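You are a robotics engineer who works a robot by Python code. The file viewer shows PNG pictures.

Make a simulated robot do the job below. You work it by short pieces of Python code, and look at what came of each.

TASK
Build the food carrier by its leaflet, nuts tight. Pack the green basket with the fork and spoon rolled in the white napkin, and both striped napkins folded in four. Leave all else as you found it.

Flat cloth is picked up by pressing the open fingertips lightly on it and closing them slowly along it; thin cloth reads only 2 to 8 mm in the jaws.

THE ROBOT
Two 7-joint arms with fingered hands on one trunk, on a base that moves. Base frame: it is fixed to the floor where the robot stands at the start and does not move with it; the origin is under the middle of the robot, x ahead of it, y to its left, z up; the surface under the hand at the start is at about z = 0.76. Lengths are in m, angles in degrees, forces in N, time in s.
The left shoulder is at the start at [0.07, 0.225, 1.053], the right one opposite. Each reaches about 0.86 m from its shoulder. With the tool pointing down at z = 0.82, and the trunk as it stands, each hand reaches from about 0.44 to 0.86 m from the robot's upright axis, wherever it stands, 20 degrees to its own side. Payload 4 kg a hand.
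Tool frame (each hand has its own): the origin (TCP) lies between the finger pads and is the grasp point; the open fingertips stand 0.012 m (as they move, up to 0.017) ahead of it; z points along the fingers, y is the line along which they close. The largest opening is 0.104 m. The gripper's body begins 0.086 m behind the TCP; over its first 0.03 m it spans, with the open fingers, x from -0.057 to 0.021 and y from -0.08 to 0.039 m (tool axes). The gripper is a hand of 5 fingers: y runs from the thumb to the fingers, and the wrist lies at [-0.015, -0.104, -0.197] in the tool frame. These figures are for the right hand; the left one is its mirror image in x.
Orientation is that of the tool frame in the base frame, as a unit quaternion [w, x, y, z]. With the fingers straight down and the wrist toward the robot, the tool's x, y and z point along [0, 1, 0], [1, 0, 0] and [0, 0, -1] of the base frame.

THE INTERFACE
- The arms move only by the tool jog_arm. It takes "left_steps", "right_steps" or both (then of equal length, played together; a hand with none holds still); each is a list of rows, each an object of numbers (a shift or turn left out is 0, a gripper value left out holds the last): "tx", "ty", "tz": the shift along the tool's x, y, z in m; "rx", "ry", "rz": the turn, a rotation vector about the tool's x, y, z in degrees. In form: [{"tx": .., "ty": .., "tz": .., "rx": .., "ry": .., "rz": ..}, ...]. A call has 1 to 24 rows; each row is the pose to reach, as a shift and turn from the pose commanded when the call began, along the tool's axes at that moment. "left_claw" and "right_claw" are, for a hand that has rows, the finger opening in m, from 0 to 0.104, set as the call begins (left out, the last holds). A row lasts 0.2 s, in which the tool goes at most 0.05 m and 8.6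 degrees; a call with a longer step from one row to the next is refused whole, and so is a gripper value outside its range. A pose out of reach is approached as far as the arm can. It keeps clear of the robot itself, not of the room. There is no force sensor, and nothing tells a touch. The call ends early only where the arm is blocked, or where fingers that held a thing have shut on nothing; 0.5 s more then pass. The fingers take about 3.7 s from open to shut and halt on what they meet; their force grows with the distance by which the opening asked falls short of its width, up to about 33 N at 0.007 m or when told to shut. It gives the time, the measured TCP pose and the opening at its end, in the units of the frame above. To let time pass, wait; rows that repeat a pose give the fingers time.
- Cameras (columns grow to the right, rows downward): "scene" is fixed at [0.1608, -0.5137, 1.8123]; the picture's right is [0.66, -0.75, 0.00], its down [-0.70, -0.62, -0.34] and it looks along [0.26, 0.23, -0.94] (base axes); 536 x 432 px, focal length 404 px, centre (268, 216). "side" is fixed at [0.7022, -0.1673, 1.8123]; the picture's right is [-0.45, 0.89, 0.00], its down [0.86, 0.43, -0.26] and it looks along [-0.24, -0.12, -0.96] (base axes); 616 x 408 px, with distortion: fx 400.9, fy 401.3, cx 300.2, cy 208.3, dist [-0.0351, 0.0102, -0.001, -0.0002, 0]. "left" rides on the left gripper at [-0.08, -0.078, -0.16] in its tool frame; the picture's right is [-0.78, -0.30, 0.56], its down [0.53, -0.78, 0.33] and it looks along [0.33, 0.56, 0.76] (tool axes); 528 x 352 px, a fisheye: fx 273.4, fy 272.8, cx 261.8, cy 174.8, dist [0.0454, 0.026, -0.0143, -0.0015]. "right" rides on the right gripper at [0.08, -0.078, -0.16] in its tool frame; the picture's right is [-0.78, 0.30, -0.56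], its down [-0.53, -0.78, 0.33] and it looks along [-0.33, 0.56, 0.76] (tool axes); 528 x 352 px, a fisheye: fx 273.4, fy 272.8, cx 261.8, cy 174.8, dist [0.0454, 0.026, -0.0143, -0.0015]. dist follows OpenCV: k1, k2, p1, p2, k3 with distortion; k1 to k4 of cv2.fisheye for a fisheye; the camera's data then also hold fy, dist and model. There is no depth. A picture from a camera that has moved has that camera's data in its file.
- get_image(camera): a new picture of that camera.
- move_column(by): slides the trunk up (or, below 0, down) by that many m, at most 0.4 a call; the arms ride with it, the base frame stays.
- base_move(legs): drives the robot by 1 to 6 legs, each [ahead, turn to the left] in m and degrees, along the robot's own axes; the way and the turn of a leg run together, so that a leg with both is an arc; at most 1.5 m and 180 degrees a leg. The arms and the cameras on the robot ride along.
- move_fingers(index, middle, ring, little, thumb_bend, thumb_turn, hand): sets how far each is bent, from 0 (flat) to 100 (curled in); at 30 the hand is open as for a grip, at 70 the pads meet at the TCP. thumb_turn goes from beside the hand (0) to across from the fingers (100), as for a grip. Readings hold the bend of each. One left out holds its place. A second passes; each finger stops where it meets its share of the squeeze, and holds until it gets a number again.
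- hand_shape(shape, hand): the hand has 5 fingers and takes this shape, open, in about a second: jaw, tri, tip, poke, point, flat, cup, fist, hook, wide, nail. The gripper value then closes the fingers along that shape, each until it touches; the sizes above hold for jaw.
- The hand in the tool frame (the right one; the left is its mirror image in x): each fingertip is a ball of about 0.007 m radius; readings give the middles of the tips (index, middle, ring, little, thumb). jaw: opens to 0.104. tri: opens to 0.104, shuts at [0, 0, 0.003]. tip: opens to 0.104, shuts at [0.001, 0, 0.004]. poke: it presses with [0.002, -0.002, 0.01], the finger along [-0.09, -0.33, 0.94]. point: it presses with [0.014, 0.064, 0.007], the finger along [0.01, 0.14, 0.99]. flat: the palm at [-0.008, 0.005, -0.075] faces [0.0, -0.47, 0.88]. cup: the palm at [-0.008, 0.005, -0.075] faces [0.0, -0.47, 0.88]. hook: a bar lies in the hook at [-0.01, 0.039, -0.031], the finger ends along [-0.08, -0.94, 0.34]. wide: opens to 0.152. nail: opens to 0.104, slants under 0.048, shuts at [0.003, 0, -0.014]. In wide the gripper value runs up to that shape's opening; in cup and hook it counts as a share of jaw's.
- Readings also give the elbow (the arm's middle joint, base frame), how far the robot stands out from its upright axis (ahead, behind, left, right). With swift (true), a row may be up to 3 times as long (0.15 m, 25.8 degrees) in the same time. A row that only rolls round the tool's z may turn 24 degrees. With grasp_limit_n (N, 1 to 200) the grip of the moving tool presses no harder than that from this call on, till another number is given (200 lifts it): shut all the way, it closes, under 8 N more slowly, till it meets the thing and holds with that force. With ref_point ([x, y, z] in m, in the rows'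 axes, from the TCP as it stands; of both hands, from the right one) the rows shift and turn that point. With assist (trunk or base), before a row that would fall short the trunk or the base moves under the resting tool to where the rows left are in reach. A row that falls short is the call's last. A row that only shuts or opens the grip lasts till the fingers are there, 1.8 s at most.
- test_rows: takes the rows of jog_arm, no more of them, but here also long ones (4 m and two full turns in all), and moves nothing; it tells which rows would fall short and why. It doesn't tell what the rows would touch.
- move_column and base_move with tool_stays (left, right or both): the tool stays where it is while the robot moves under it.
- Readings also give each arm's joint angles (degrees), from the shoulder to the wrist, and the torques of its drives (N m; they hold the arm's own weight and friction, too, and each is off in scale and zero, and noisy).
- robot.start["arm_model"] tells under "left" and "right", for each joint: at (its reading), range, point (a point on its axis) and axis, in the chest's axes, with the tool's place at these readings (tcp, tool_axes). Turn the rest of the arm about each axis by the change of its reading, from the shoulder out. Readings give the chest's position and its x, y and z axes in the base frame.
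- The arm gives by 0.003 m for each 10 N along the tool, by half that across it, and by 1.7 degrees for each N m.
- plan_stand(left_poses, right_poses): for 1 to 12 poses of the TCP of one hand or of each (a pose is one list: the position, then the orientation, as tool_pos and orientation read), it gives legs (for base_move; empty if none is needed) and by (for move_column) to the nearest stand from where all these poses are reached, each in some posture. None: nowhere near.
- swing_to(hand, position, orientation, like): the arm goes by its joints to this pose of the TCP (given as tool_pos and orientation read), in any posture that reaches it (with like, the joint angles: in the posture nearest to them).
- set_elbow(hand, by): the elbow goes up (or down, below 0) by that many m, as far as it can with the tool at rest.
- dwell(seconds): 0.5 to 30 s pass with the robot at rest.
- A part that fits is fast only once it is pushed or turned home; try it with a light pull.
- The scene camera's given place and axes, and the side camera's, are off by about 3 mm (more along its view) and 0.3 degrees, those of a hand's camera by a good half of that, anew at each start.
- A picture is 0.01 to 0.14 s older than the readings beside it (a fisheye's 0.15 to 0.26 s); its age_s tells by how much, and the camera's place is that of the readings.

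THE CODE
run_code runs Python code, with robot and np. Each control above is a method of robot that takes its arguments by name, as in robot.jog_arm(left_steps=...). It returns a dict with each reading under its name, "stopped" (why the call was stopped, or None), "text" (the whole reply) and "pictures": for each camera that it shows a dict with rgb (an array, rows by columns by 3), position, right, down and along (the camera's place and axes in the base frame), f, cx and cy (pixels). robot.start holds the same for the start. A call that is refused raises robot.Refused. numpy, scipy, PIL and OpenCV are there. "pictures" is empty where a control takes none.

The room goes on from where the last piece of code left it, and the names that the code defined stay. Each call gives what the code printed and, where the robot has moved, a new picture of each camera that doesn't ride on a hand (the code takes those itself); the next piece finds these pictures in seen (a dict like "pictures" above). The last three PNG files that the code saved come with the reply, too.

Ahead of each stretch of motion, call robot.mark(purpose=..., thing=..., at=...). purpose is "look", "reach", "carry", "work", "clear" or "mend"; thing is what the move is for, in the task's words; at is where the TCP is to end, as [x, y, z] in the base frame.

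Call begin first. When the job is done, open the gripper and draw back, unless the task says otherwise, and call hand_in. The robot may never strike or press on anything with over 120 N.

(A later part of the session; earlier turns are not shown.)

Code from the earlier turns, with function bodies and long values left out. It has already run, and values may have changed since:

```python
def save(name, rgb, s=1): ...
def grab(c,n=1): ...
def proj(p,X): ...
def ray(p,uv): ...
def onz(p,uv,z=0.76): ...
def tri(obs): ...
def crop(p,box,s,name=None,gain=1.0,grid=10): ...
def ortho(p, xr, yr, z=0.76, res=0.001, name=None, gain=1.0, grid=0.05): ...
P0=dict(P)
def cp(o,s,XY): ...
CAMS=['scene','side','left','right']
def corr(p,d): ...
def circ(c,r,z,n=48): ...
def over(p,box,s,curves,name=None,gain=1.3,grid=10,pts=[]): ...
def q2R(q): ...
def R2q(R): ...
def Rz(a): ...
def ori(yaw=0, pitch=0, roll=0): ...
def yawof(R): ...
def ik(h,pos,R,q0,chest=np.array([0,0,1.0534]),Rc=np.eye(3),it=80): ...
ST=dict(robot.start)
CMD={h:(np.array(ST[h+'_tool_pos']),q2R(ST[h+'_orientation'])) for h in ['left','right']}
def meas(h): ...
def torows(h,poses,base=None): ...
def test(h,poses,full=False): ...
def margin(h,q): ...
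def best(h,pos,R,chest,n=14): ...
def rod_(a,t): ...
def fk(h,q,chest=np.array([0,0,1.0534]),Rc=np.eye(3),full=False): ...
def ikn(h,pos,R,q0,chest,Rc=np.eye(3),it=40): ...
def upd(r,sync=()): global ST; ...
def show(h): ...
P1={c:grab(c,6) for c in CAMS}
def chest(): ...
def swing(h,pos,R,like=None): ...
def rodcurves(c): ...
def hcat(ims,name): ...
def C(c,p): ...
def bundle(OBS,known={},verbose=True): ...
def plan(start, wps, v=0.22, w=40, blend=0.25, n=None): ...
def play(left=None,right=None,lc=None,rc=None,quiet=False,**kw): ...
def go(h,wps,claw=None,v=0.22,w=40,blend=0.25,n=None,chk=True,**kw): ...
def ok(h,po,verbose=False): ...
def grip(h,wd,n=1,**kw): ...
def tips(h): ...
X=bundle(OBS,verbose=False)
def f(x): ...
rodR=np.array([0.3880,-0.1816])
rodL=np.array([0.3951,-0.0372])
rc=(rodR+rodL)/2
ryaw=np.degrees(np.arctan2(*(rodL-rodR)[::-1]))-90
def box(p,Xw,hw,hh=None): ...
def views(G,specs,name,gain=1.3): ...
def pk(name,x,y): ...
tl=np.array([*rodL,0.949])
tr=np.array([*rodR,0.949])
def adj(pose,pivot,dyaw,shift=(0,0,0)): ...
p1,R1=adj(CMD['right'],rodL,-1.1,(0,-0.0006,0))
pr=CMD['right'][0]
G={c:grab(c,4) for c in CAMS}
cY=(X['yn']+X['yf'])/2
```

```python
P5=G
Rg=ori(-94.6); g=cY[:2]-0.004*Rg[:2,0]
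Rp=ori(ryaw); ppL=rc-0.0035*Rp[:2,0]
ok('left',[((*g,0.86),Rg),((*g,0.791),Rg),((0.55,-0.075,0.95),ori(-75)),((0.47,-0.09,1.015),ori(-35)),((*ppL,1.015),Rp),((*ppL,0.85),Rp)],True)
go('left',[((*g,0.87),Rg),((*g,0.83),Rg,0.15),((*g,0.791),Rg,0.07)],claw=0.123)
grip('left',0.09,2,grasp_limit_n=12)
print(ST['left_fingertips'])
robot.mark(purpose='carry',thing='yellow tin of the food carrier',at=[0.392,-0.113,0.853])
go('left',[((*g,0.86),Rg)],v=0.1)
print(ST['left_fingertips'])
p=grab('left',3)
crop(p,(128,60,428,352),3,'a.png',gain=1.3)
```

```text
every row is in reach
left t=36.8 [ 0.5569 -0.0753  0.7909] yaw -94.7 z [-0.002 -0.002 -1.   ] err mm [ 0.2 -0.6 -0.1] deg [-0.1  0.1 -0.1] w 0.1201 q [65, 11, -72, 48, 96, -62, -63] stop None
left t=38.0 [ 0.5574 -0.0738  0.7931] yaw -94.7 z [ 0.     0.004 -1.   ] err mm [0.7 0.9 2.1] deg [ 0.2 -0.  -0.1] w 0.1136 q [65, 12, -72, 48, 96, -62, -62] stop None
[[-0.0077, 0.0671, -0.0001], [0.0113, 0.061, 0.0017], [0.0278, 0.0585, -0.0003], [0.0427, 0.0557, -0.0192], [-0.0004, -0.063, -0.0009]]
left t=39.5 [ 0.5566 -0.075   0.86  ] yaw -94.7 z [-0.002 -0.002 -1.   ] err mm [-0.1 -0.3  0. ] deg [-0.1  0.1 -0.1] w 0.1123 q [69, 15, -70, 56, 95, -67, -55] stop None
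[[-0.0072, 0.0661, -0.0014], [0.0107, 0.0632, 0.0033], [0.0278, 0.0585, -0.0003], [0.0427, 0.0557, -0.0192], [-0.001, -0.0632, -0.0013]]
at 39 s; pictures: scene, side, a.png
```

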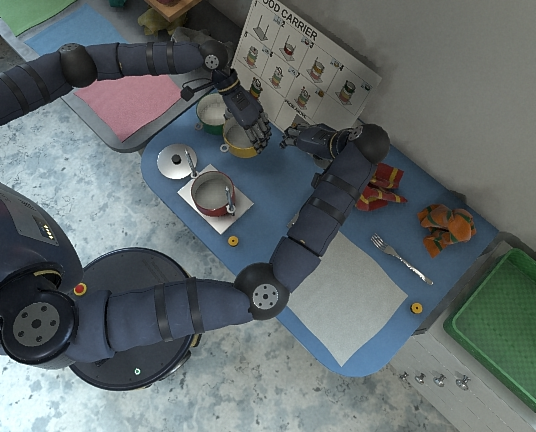

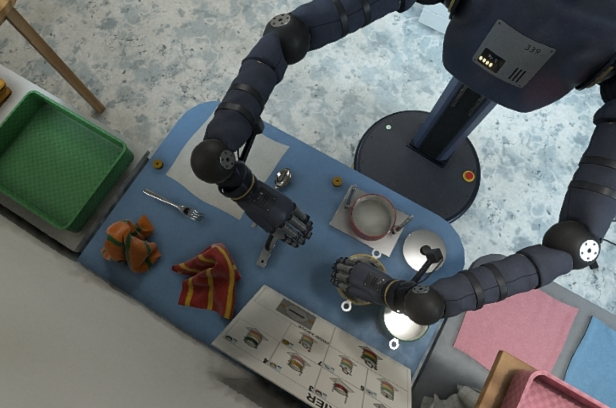

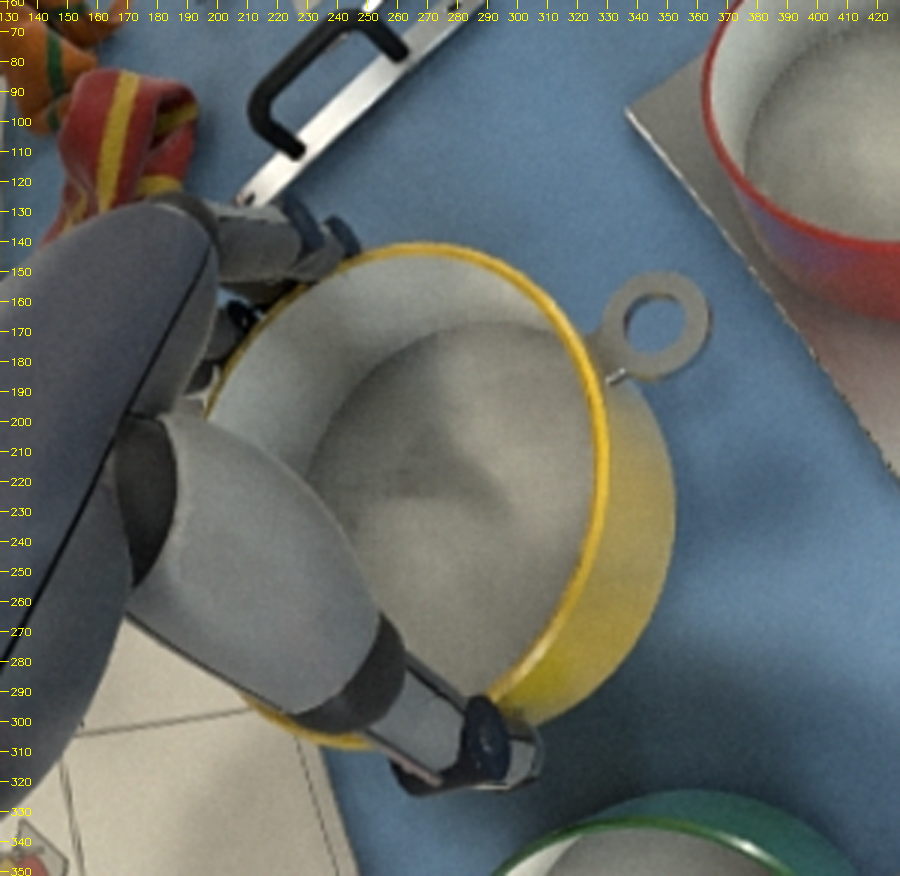

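```python
go('left',[((0.548,-0.075,0.97),ori(-74)),((0.47,-0.09,1.012),ori(-33)),((*ppL,1.012),Rp),((*ppL,0.957),Rp,0.1)],v=0.2)
print(ST['left_fingertips'])
G={c:grab(c,4) for c in CAMS}
def rodline(c): return np.array([[*c,z] for z in (0.80,0.935,0.949,0.965)])
views(G,[('left',tr,50,6),('right',(tl+tr)/2,60,6)],'a.png')
views(G,[('scene',(tl+tr)/2,45,7),('side',(tl+tr)/2,45,7)],'b.png')
```

```text
left t=43.1 [ 0.3915 -0.113   0.9567] yaw -3.0 z [-0.001 -0.001 -1.   ] err mm [ 0.1 -0.1 -0.3] deg [-0.1  0.1 -0.2] w 0.1121 q [89, 10, -92, 111, 52, -98, 104] stop None
[[-0.0072, 0.0661, -0.0014], [0.0107, 0.0611, 0.0021], [0.0263, 0.0585, -0.0003], [0.0427, 0.0557, -0.0192], [-0.001, -0.0634, -0.0005]]
a.png [('left', (303, 124, 403, 224), 6, 0), ('right', (116, 0, 236, 120), 6, 604)]
b.png [('scene', (160, 123, 250, 213), 7, 0), ('side', (338, 155, 428, 245), 7, 634)]
at 43 s; pictures: scene, side, a.png, b.png
```

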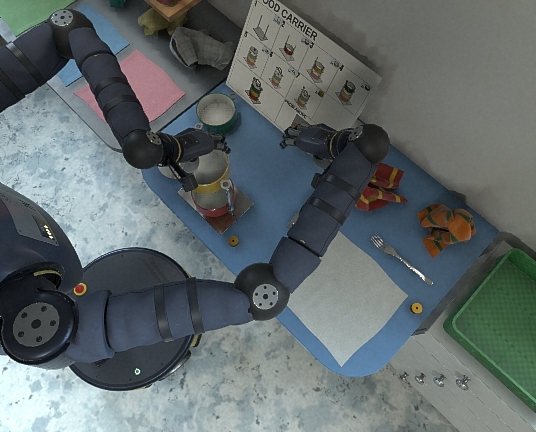

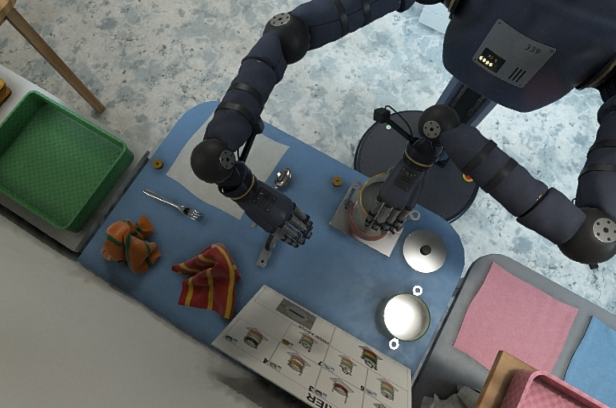

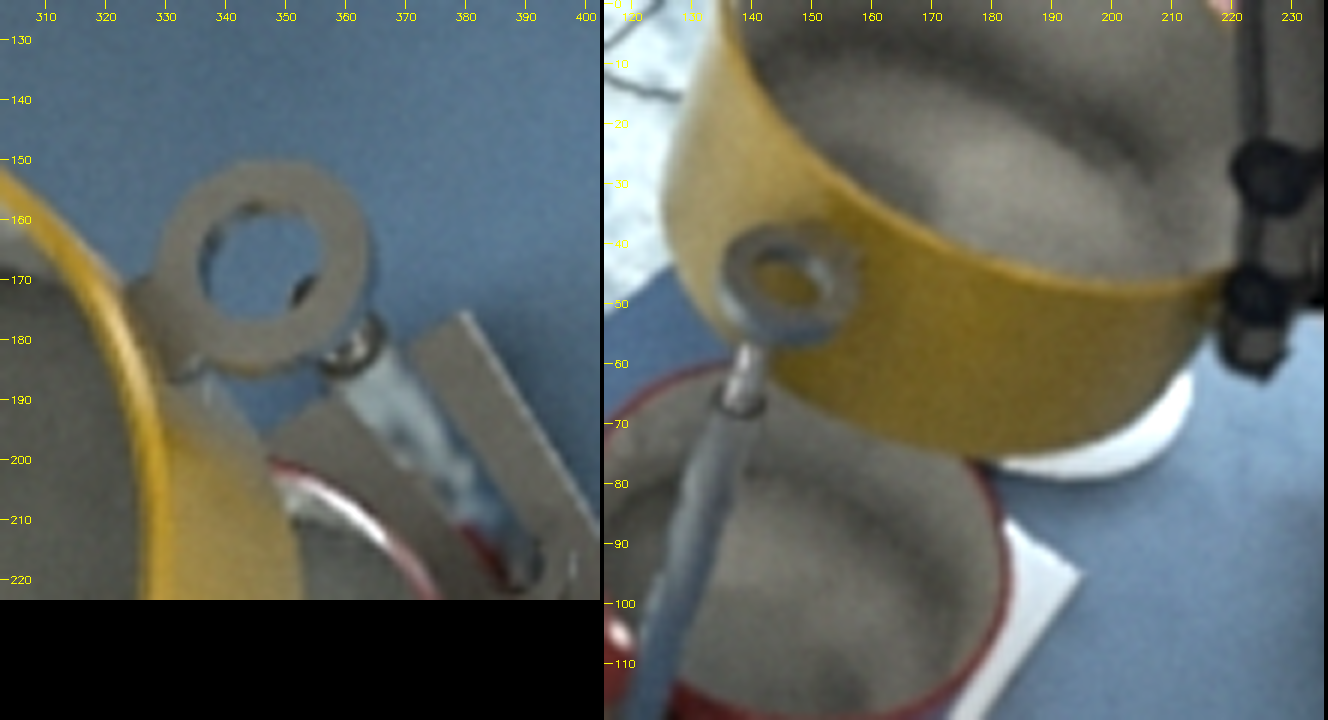

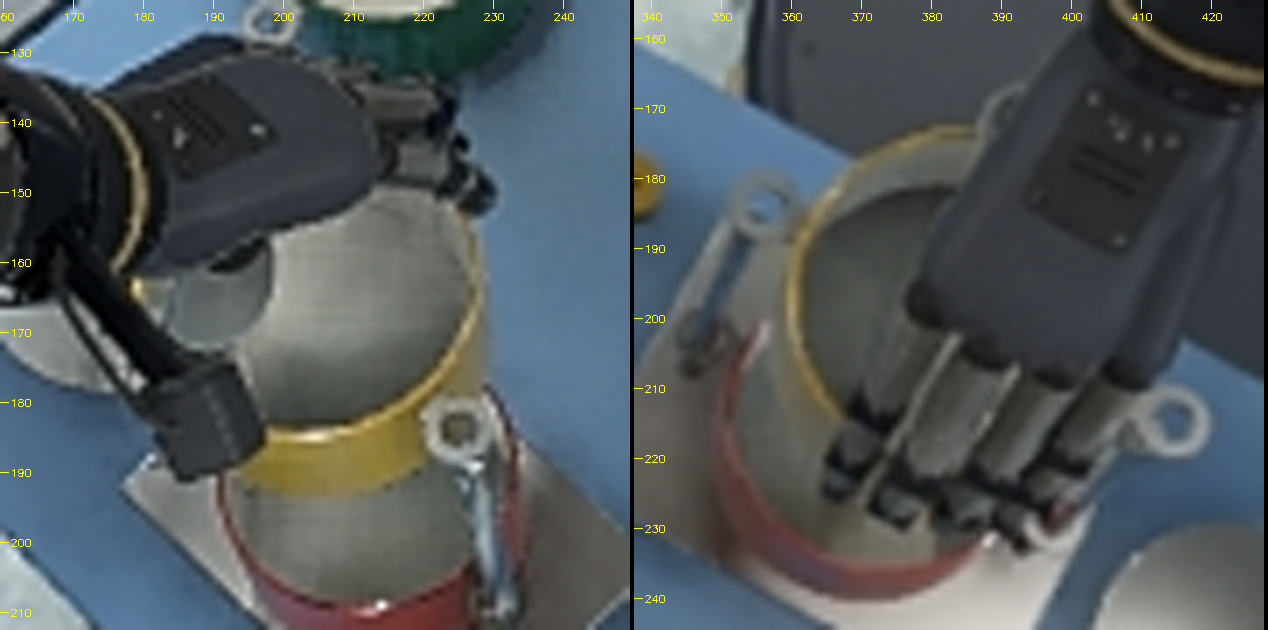

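```python
eR=tri([pk('a.png',265,262),pk('a.png',789,272),pk('b.png',458,428),pk('b.png',765,202)]); print(eR)
print('eL',onz(*pk('b.png',1174,423),eR[0][2]))
print('rod R shoulder',tri([pk('a.png',350,348),pk('a.png',742,398)]))
for nm,(x,y) in {'left':(350,348),'right':(742,398)}.items(): print(nm,'shoulder',onz(*pk('a.png',x,y),0.934))
for nm,(x,y) in {'left':(265,262),'right':(789,272)}.items(): print(nm,'eye',onz(*pk('a.png',x,y),eR[0][2]))
```

```text
(array([ 0.3877, -0.1798,  0.9664]), [4.15, 1.62, 0.17, 0.4])
eL [ 0.3974 -0.0344  0.9664]
rod R shoulder (array([ 0.3871, -0.1817,  0.9369]), [2.87, 1.97])
left shoulder [ 0.3866 -0.1829  0.934 ]
right shoulder [ 0.3875 -0.1775  0.934 ]
left eye [ 0.3858 -0.1817  0.9664]
right eye [ 0.388  -0.1778  0.9664]
at 43 s; pictures: none, as the robot has not moved
```

```python
p1,R1=adj(CMD['left'],rodR,0.4,(0.0003,-0.0013,0))
go('left',[(p1-[0,0,0.003],R1,0.02),((p1[0],p1[1],0.91),R1,0.04)])
G={c:grab(c,3) for c in CAMS}
views(G,[('left',tr-[0,0,0.02],50,5),('right',(tl+tr)/2-[0,0,0.02],60,4),('side',(tl+tr)/2-[0,0,0.02],45,6)],'a.png')
```

```text
left t=45.1 [ 0.3914 -0.1145  0.9094] yaw -2.5 z [-0.003  0.    -1.   ] err mm [ 0.2 -0.3 -0.6] deg [ 0.   0.2 -0.1] w 0.1123 q [84, 9, -96, 109, 47, -96, 106] stop None
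a.png [('left', (288, 111, 388, 211), 5, 0), ('right', (110, 0, 230, 120), 4, 504), ('side', (336, 158, 426, 248), 6, 988)]
at 45 s; pictures: scene, side, a.png
```

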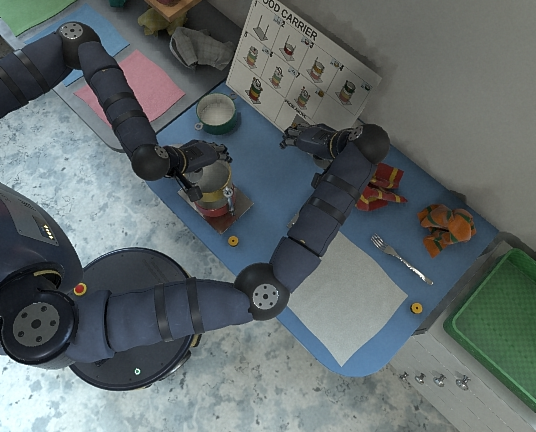

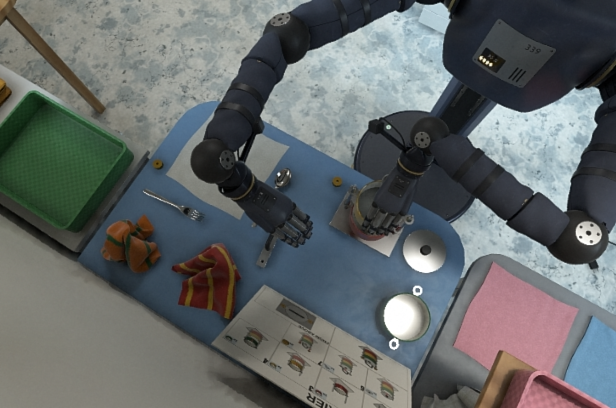

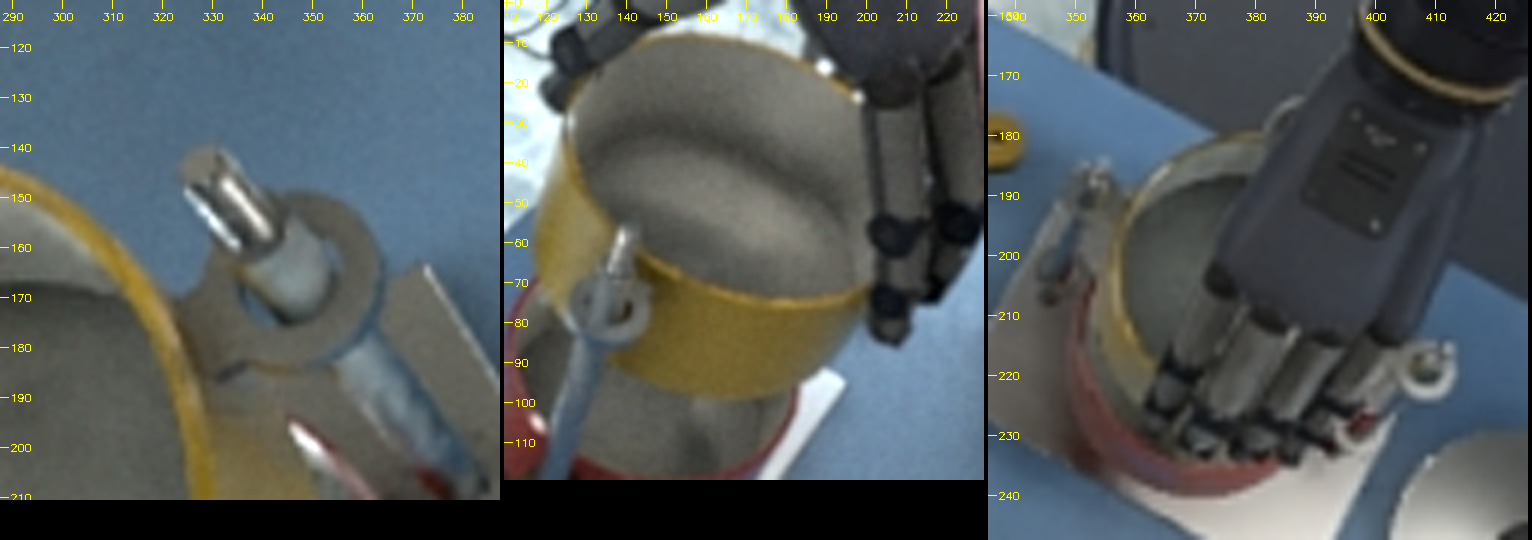

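```python
go('left',[((p1[0],p1[1],0.862),R1,0.08),((p1[0],p1[1],0.849),R1,0.025)])
G={c:grab(c,3) for c in ['right','scene']}
views(G,[('right',np.array([*rc,0.83]),70,5),('scene',np.array([*rc,0.83]),50,6)],'a.png')
```

```text
left t=47.0 [ 0.3913 -0.1149  0.8504] yaw -2.4 z [ 0.004 -0.002 -1.   ] err mm [ 0.1 -0.7  1.4] deg [-0.1 -0.2 -0. ] w 0.1131 q [79, 8, -102, 106, 40, -91, 109] stop None
a.png [('right', (80, 16, 220, 156), 5, 0), ('scene', (162, 138, 262, 238), 6, 704)]
at 47 s; pictures: scene, side, a.png
```

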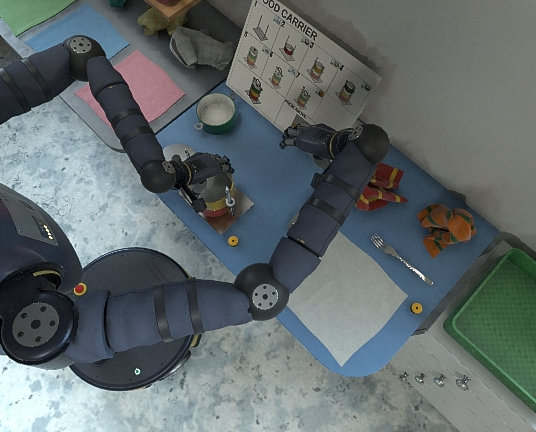

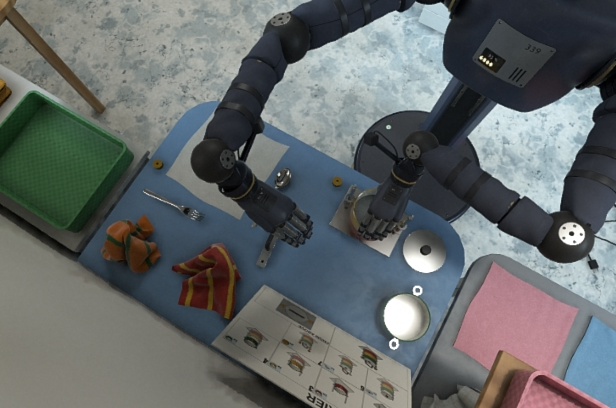

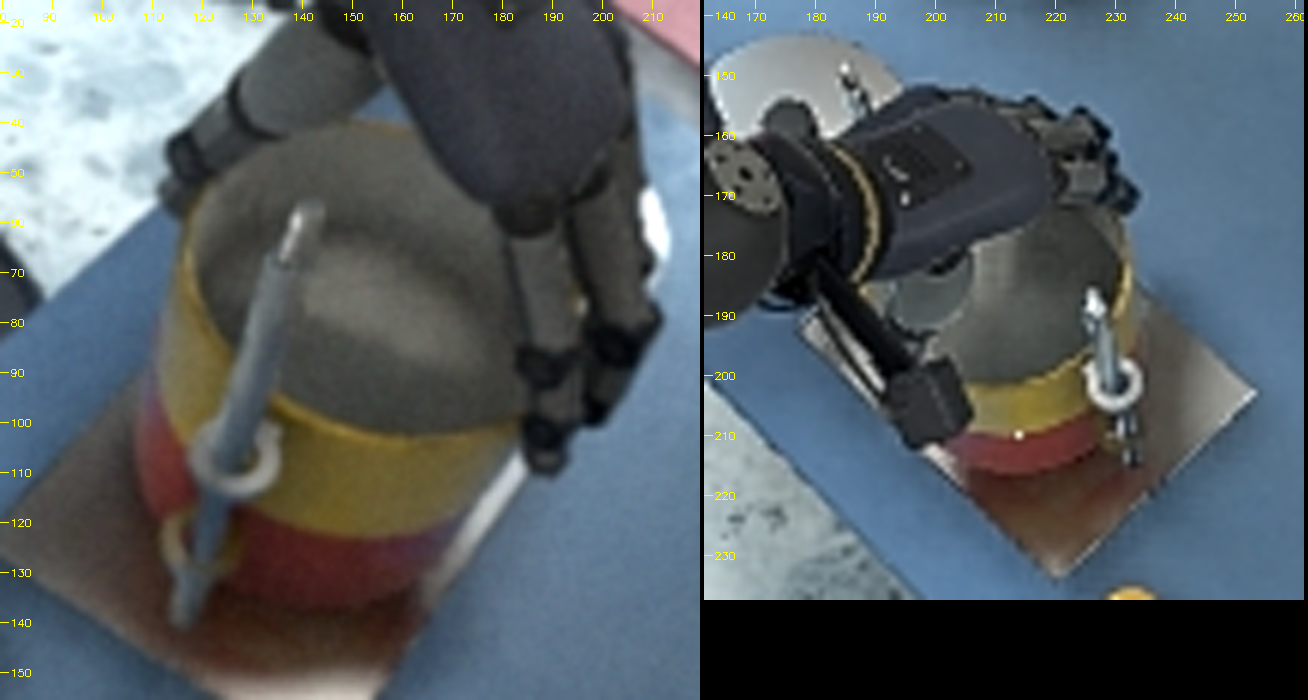

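```python
robot.mark(purpose='clear',thing='yellow tin of the food carrier',at=[0.392,-0.113,0.99])
grip('left',0.126,1)
cG=(X['gn']+X['gf'])/2; d=X['gf']-X['gn']; gy=np.degrees(np.arctan2(d[1],d[0])); print(cG,gy,np.linalg.norm(d))
Rg=ori(gy-90); g=cG[:2]-0.004*Rg[:2,0]
robot.mark(purpose='reach',thing='green tin of the food carrier',at=[*g,0.791])
go('left',[((p1[0],p1[1],0.99),R1,0.2),((0.48,-0.04,1.0),ori(-35)),((*g,0.89),Rg),((*g,0.85),Rg,0.15)])
G={c:grab(c,3) for c in ['right','left']}
views(G,[('left',cG,110,3,[circ(cG,0.0575,0.811),circ(X['gn'],0.0065,0.8025),circ(X['gf'],0.0065,0.8025)]),('right',np.array([*rc,0.85]),70,5,[circ(rc,0.0575,0.866),circ(rc,0.0575,0.816)])],'a.png')
```

```text
left t=48.2 [ 0.3913 -0.1146  0.8489] yaw -2.5 z [-0.003  0.    -1.   ] err mm [ 0.1 -0.4 -0.1] deg [ 0.   0.2 -0.1] w 0.1258 q [79, 8, -102, 106, 40, -91, 109] stop None
[0.5857 0.0681 0.8038] -0.9364014360467616 0.14419441613339426
!! clock: 52.0
left_tool_pos: [0.5728, 0.0574, 0.8966]
left_orientation: [0.001, 1.0, 0.028, -0.001]
left_width: 0.1256
left_shape: wide
left_bend: [24.0, 24.0, 23.0, 18.0, 0.0, 100.0]
left_fingertips: [[-0.0065, 0.0701, -0.0033], [0.0113, 0.0707, -0.0033], [0.0279, 0.0705, -0.007], [0.0428, 0.0657, -0.0255], [0.0, -0.07, -0.0053]]
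left_joint angles: [76.4, 35.4, -80.3, 69.2, 108.1, -63.1, -53.2]
left_joint torques: [14.17, 0.99, 5.23, 1.14, 0.61, 0.86, 0.11]
left_elbow: [0.336, 0.352, 1.11]
right_tool_pos: [0.5349, -0.3008, 0.9997]
right_orientation: [-0.001, 0.027, 1.0, -0.001]
right_width: 0.1313
right_shape: wide
right_bend: [23.0, 23.0, 21.0, 17.0, 0.0, 100.0]
right_fingertips: [[0.0068, 0.0709, -0.0055], [-0.0125, 0.0732, -0.0056], [-0.028, 0.0722, -0.0067], [-0.0413, 0.0659, -0.0265], [0.0003, -0.0733, -0.0055]]
right_joint angles: [81.9, 32.2, -64.6, 51.4, 107.4, -93.1, -74.2]
right_joint torques: [20.13, -0.12, 5.62, 1.54, 0.82, 0.2, 0.05]
right_elbow: [0.24, -0.428, 1.14]
left joints allow a turn about the tool's z of: [60.0, -210.0]
trunk travel left (down, up): [-0.668, 0.272]
robot x, y, heading: [-0.062, 0.0078, -8.1]
stands out: [0.7, 0.27, 0.47, 0.46]
chest position: [-0.0599, 0.0035, 1.1724]
chest axes: [[0.9902, -0.1397, 0.0], [0.1397, 0.9902, 0.0004], [0.0, -0.0004, 1.0]]
stopped in row 17 (left hand): the arm was blocked; the commanded pose is now the measured one
left t=52.0 [0.5728 0.0574 0.8966] yaw -86.8 z [-0.002 -0.002 -1.   ] err mm [0. 0. 0.] deg [0. 0. 0.] w 0.1256 q [76, 35, -80, 69, 108, -63, -53] stop stopped in row 17 (left hand): the arm was blocked; the commanded pose is now the measured one
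a.png [('left', (198, 132, 418, 352), 3, 0), ('right', (83, 7, 223, 147), 5, 664)]
at 52 s; pictures: scene, side, a.png
```

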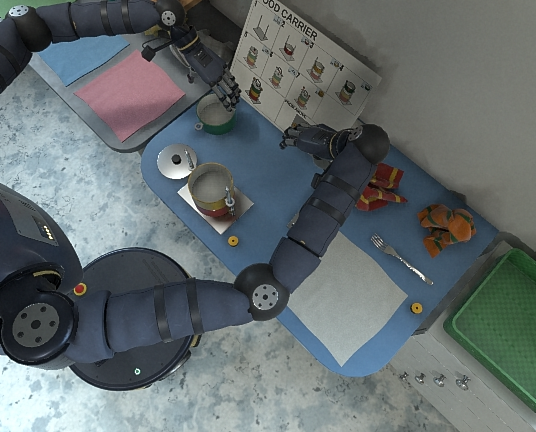

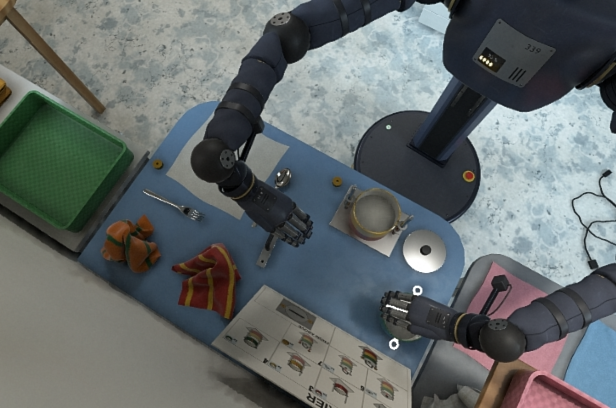

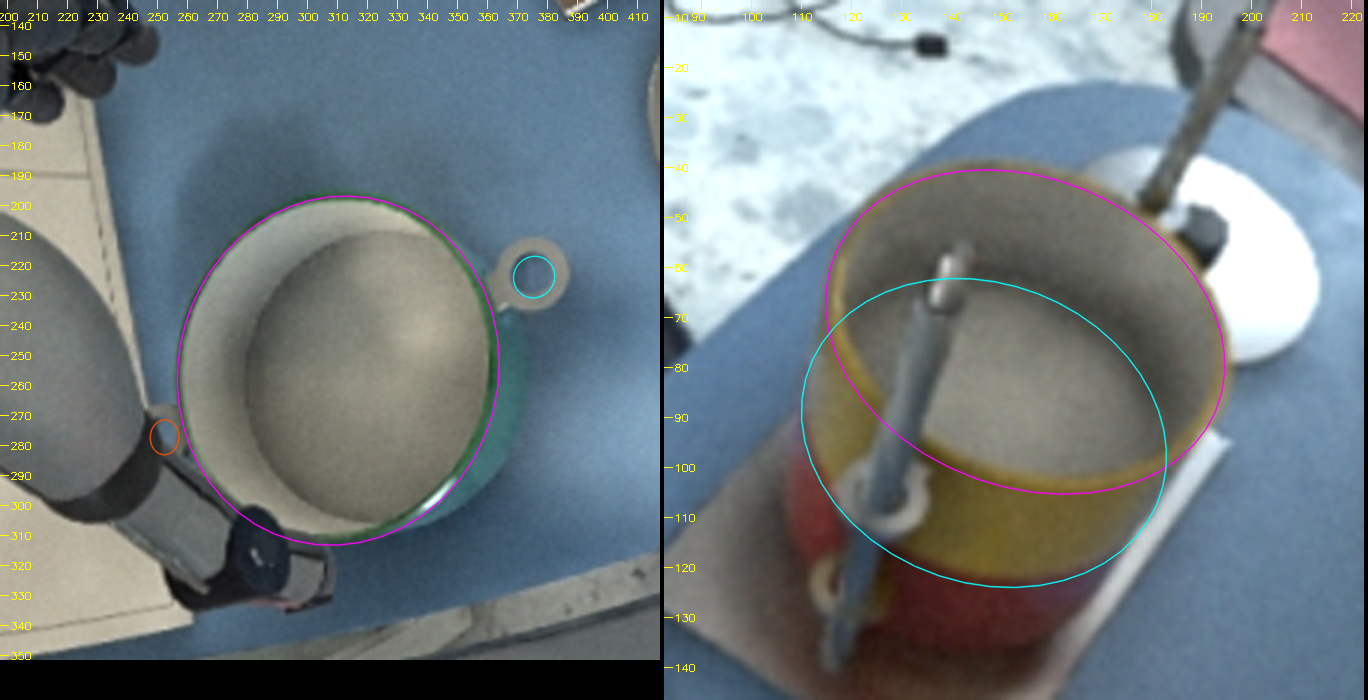

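```python
G={c:grab(c,6) for c in CAMS}
hcat([crop(P1['side'],(420,280,616,408),3.5,gain=1.2),crop(G['side'],(420,280,616,408),3.5,gain=1.2)],'a.png')
hcat([crop(P1['scene'],(90,0,270,120),3.8,gain=1.4),crop(G['scene'],(90,0,270,120),3.8,gain=1.4)],'b.png')
hcat([crop(P0['scene'],(90,0,270,120),3.8,gain=1.4),crop(G['right'],(220,0,470,130),3.5,gain=1.4)],'c.png')
```

```text
at 52 s; pictures: a.png, b.png, c.png
```

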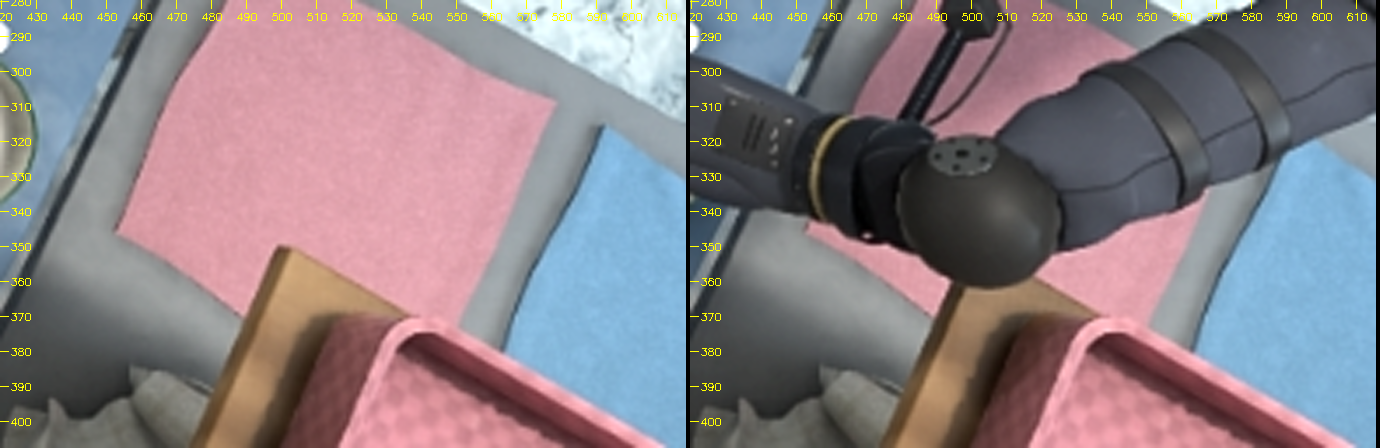

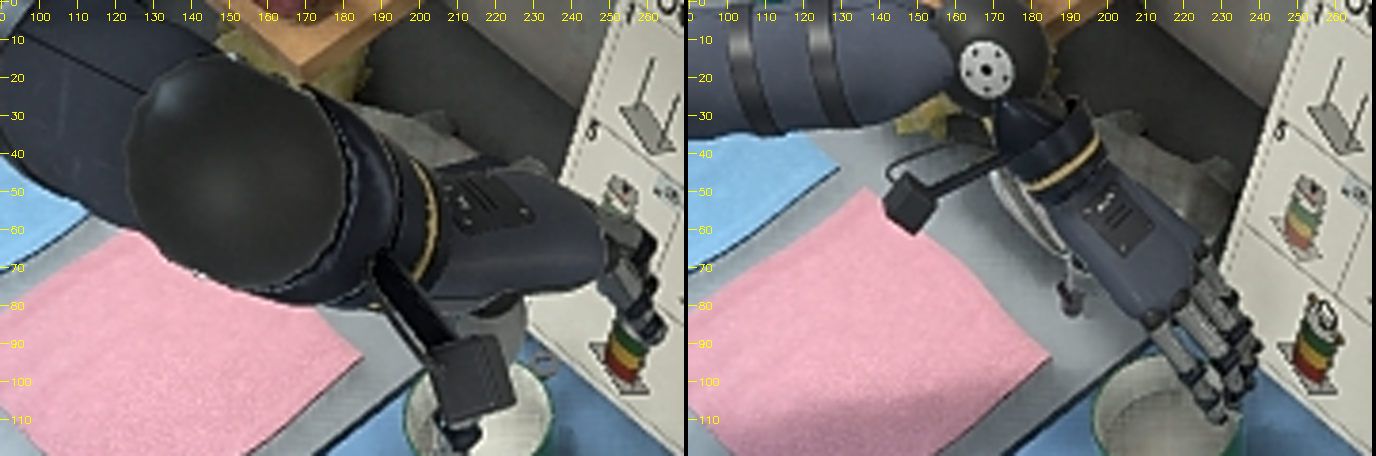

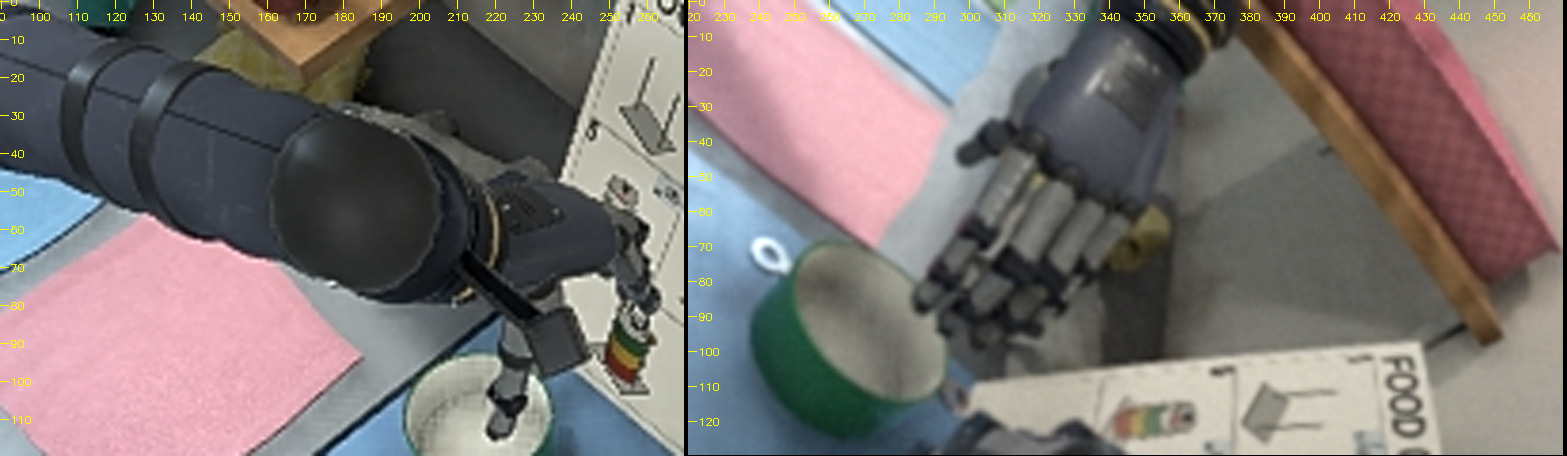

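```python
sh=tri([(C('side',P1['side']),cp((420,280),3.5,(289,247))),(C('scene',P1['scene']),cp((90,0),3.8,(301,70)))]); print(sh)
shb=tri([(C('side',P1['side']),cp((420,280),3.5,(277,247))),(C('scene',P1['scene']),cp((90,0),3.8,(305,83)))]); print(shb)
print('edge',onz(C('side',P1['side']),cp((420,280),3.5,(209,447)),sh[0][2]),onz(C('side',P1['side']),cp((420,280),3.5,(415,315)),sh[0][2]))
p,R,pts,_=fk('left',ST['left_joint angles'],*chest(),True); print(pts[3:],p)
for yw in [-91,-70,-60,-50]:
    Rg_=ori(yw); gg=np.array([*(cG[:2]-0.004*Rg_[:2,0]),0.791]); w=gg+Rg_@[0.015,-0.104,-0.197]
    print(yw,np.round(w,3),np.linalg.norm(w[:2]-sh[0][:2]))
```

```text
(array([0.5932, 0.1895, 1.0593]), [0.04, 0.03])
(array([0.594 , 0.1897, 1.0479]), [0.29, 0.22])
edge [0.7009 0.1853 1.0593] [0.596  0.2596 1.0593]
[[0.3359 0.352  1.1099]
 [0.4234 0.3017 1.1021]
 [0.582  0.1632 1.0935]
 [0.5838 0.1302 1.0497]] [0.5725 0.0578 0.8965]
-91 [0.599 0.172 0.988] 0.018384349031534204
-70 [0.56  0.17  0.988] 0.038233823548838974
-60 [0.543 0.164 0.988] 0.05617623291253392
-50 [0.527 0.155 0.988] 0.07440025232407803
at 52 s; pictures: none, as the robot has not moved
```

```python
yG=-58; Rg=ori(yG); g=cG[:2]+np.array([0.0005,-0.0005])-0.004*Rg[:2,0]
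RpG=ori(yG+(ryaw+90-gy)+0.3); ppG=rc+np.array([0,-0.001])-0.0035*RpG[:2,0]
print(yawof(RpG))
good=ok('left',[((*g,0.88),Rg),((*g,0.791),Rg),((*g,0.83),Rg),((0.54,0.02,0.96),ori(-45)),((0.47,-0.05,1.015),ori(-5)),((*ppG,1.015),RpG),((*ppG,0.9),RpG)],True)
if good:
    robot.mark(purpose='mend',thing='green tin of the food carrier',at=[*g,0.791])
    go('left',[((0.57,0.055,0.90),ori(-70)),((*g,0.895),Rg),((*g,0.84),Rg,0.08)],v=0.1)
    p=grab('left',3)
    over(C('left',p),(168,100,448,352),3,[circ(cG,0.0575,0.811)],'a.png',pts=[t-[0,0,0.03] for t in tips('left')])
```

```text
30.421493650207083
every row is in reach
left t=54.2 [0.5836 0.0656 0.8399] yaw -57.8 z [ 0.003 -0.003 -1.   ] err mm [ 0.8  0.1 -0.1] deg [-0.2 -0.2  0.2] w 0.1256 q [74, 40, -88, 79, 88, -43, -15] stop None
at 54 s; pictures: scene, side, a.png
```

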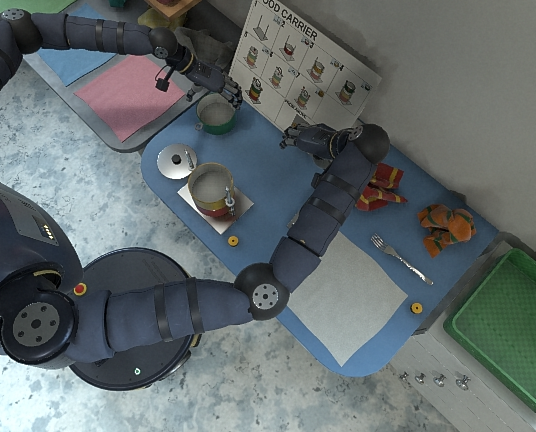

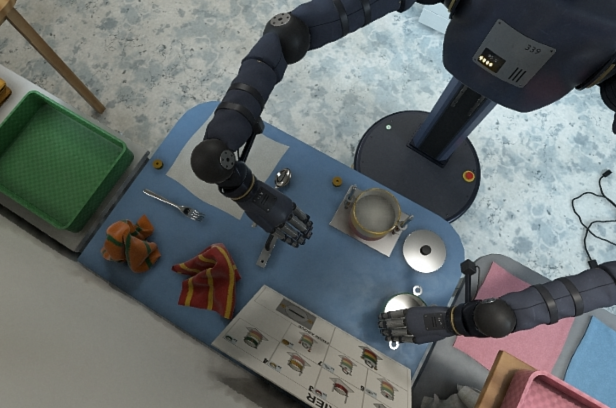

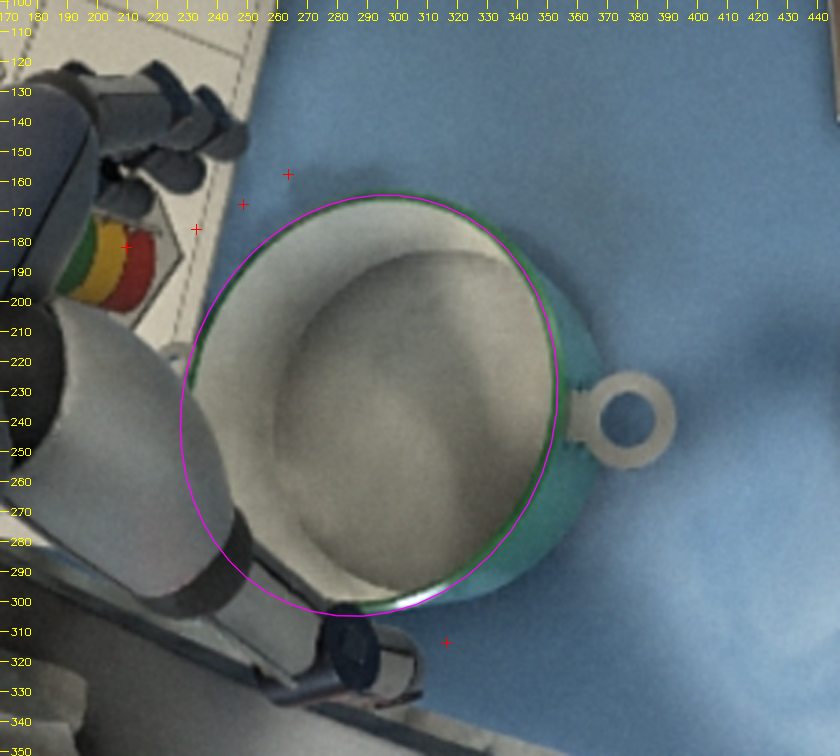

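```python
robot.mark(purpose='reach',thing='green tin of the food carrier',at=[*g,0.791])
g=g+np.array([-0.0012,-0.0008])
if go('left',[((*g,0.791),Rg)],v=0.07):
    grip('left',0.09,2,grasp_limit_n=12)
    print(ST['left_fingertips'])
    robot.mark(purpose='carry',thing='green tin of the food carrier',at=[*ppG,0.903])
    go('left',[((*g,0.81),Rg),((g[0]-0.012,g[1]-0.012,0.86),Rg)],v=0.1)
    print(ST['left_fingertips'])
    p=grab('left',3)
    crop(p,(128,60,428,352),3,'a.png',gain=1.3)
```

```text
left t=55.6 [0.5818 0.0643 0.7913] yaw -57.8 z [ 0.003 -0.003 -1.   ] err mm [ 0.2 -0.4  0.3] deg [-0.2 -0.2  0.2] w 0.1256 q [69, 38, -89, 74, 88, -38, -18] stop None
left t=56.9 [0.5817 0.0647 0.7932] yaw -58.0 z [ 0.004 -0.005 -1.   ] err mm [ 0.1 -0.   2.2] deg [-0.3 -0.2  0. ] w 0.1147 q [69, 38, -89, 75, 88, -38, -18] stop None
[[-0.006, 0.0654, -0.0011], [0.0108, 0.0617, 0.0011], [0.0286, 0.057, -0.0005], [0.0429, 0.0545, -0.0181], [0.0011, -0.0665, -0.002]]
left t=58.3 [0.5698 0.0527 0.8602] yaw -58.0 z [ 0.001 -0.004 -1.   ] err mm [ 0.2 -0.   0.2] deg [-0.2 -0.1  0. ] w 0.1126 q [75, 40, -88, 84, 85, -44, -8] stop None
[[-0.0065, 0.0653, -0.0001], [0.0117, 0.0635, 0.0018], [0.0282, 0.0578, 0.0004], [0.0429, 0.0545, -0.0181], [0.0011, -0.0626, -0.0004]]
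at 58 s; pictures: scene, side, a.png
```

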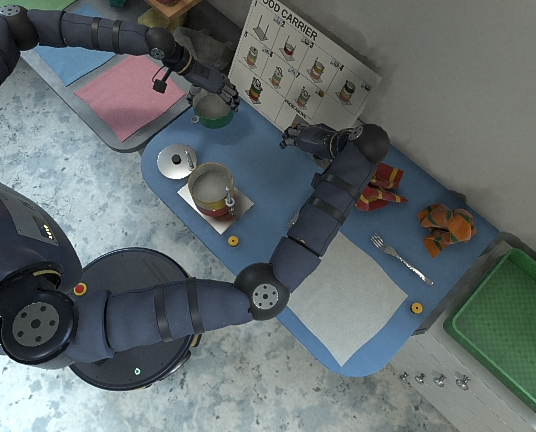

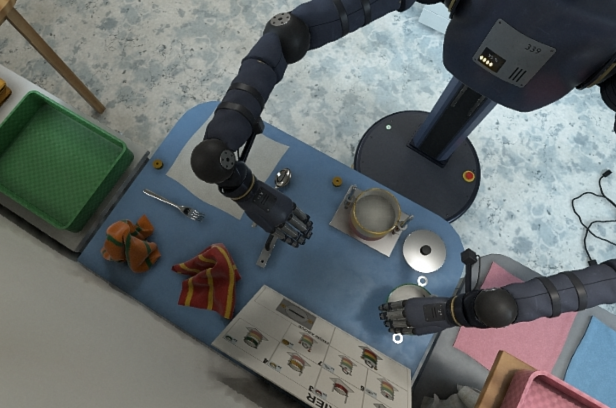

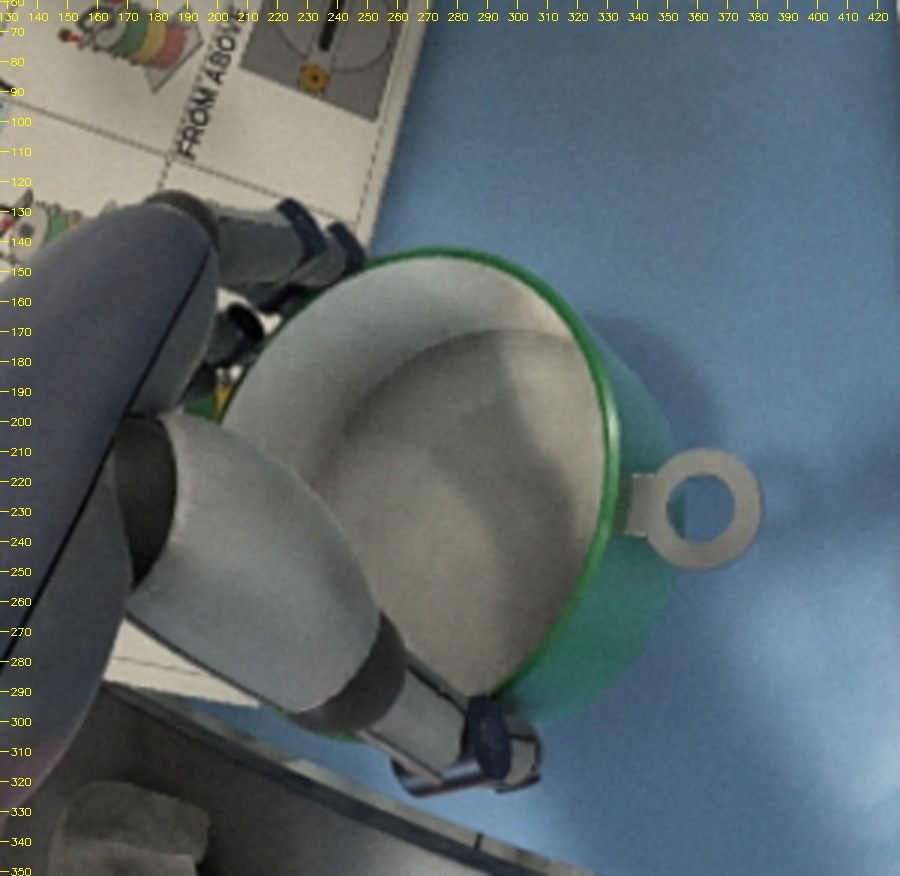

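```python
ppG=rc+np.array([0,-0.001])-0.002*RpG[:2,0]
go('left',[((0.535,0.01,0.975),ori(-35)),((0.47,-0.055,1.012),ori(2)),((*ppG,1.012),RpG),((*ppG,0.957),RpG,0.1)],v=0.2)
print(ST['left_fingertips'])
G={c:grab(c,4) for c in CAMS}
views(G,[('left',tr,50,6),('right',(tl+tr)/2,60,6)],'a.png')
views(G,[('scene',(tl+tr)/2,45,7),('side',(tl+tr)/2,45,7)],'b.png')
```

```text
!! clock: 60.4
left_tool_pos: [0.4719, -0.054, 1.0098]
left_orientation: [0.004, 0.703, 0.711, 0.002]
left_width: 0.0944
left_shape: wide
left_bend: [36.0, 36.0, 35.0, 36.0, 33.0, 98.0]
left_fingertips: [[-0.0061, 0.0474, 0.0058], [0.0103, 0.0518, 0.004], [0.0273, 0.0534, -0.0001], [0.0436, 0.0517, -0.0168], [0.0002, -0.0551, 0.0033]]
left_joint angles: [93.6, 21.0, -87.8, 106.6, 56.7, -94.5, 92.3]
left_joint torques: [13.1, -0.56, 5.66, 0.03, -0.81, -0.15, 0.13]
left_elbow: [0.366, 0.272, 1.192]
right_tool_pos: [0.5351, -0.3013, 0.9996]
right_orientation: [-0.001, 0.027, 1.0, 0.0]
right_width: 0.1313
right_shape: wide
right_bend: [23.0, 23.0, 21.0, 17.0, 0.0, 100.0]
right_fingertips: [[0.0068, 0.0709, -0.0055], [-0.0125, 0.0732, -0.0056], [-0.028, 0.0722, -0.0067], [-0.0413, 0.0659, -0.0265], [0.0003, -0.0733, -0.0055]]
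right_joint angles: [82.0, 32.1, -64.6, 51.4, 107.4, -93.2, -74.2]
right_joint torques: [19.29, 0.31, 5.67, 1.64, 0.87, 0.18, 0.08]
right_elbow: [0.24, -0.427, 1.14]
left joints allow a turn about the tool's z of: [220.0, -120.0]
trunk travel left (down, up): [-0.666, 0.274]
robot x, y, heading: [-0.062, 0.0078, -8.1]
stands out: [0.7, 0.27, 0.38, 0.46]
chest position: [-0.0599, 0.0028, 1.1712]
chest axes: [[0.9902, -0.1397, -0.0002], [0.1397, 0.9902, 0.0011], [0.0, -0.0011, 1.0]]
stopped in row 9 (left hand): the held thing left the tool; the commanded pose is now the measured one
left t=60.4 [ 0.4719 -0.054   1.0098] yaw 0.6 z [ 0.009 -0.003 -1.   ] err mm [0. 0. 0.] deg [0. 0. 0.] w 0.0944 q [94, 21, -88, 107, 57, -94, 92] stop stopped in row 9 (left hand): the held thing left the tool; the commanded pose is now the measured one
[[-0.0061, 0.0474, 0.0058], [0.0103, 0.0518, 0.004], [0.0273, 0.0534, -0.0001], [0.0436, 0.0517, -0.0168], [0.0002, -0.0551, 0.0033]]
a.png [('left', (428, 200, 528, 300), 6, 0), ('right', (116, 0, 236, 120), 6, 604)]
b.png [('scene', (160, 123, 250, 213), 7, 0), ('side', (338, 155, 428, 245), 7, 634)]
at 61 s; pictures: scene, side, a.png, b.png
```

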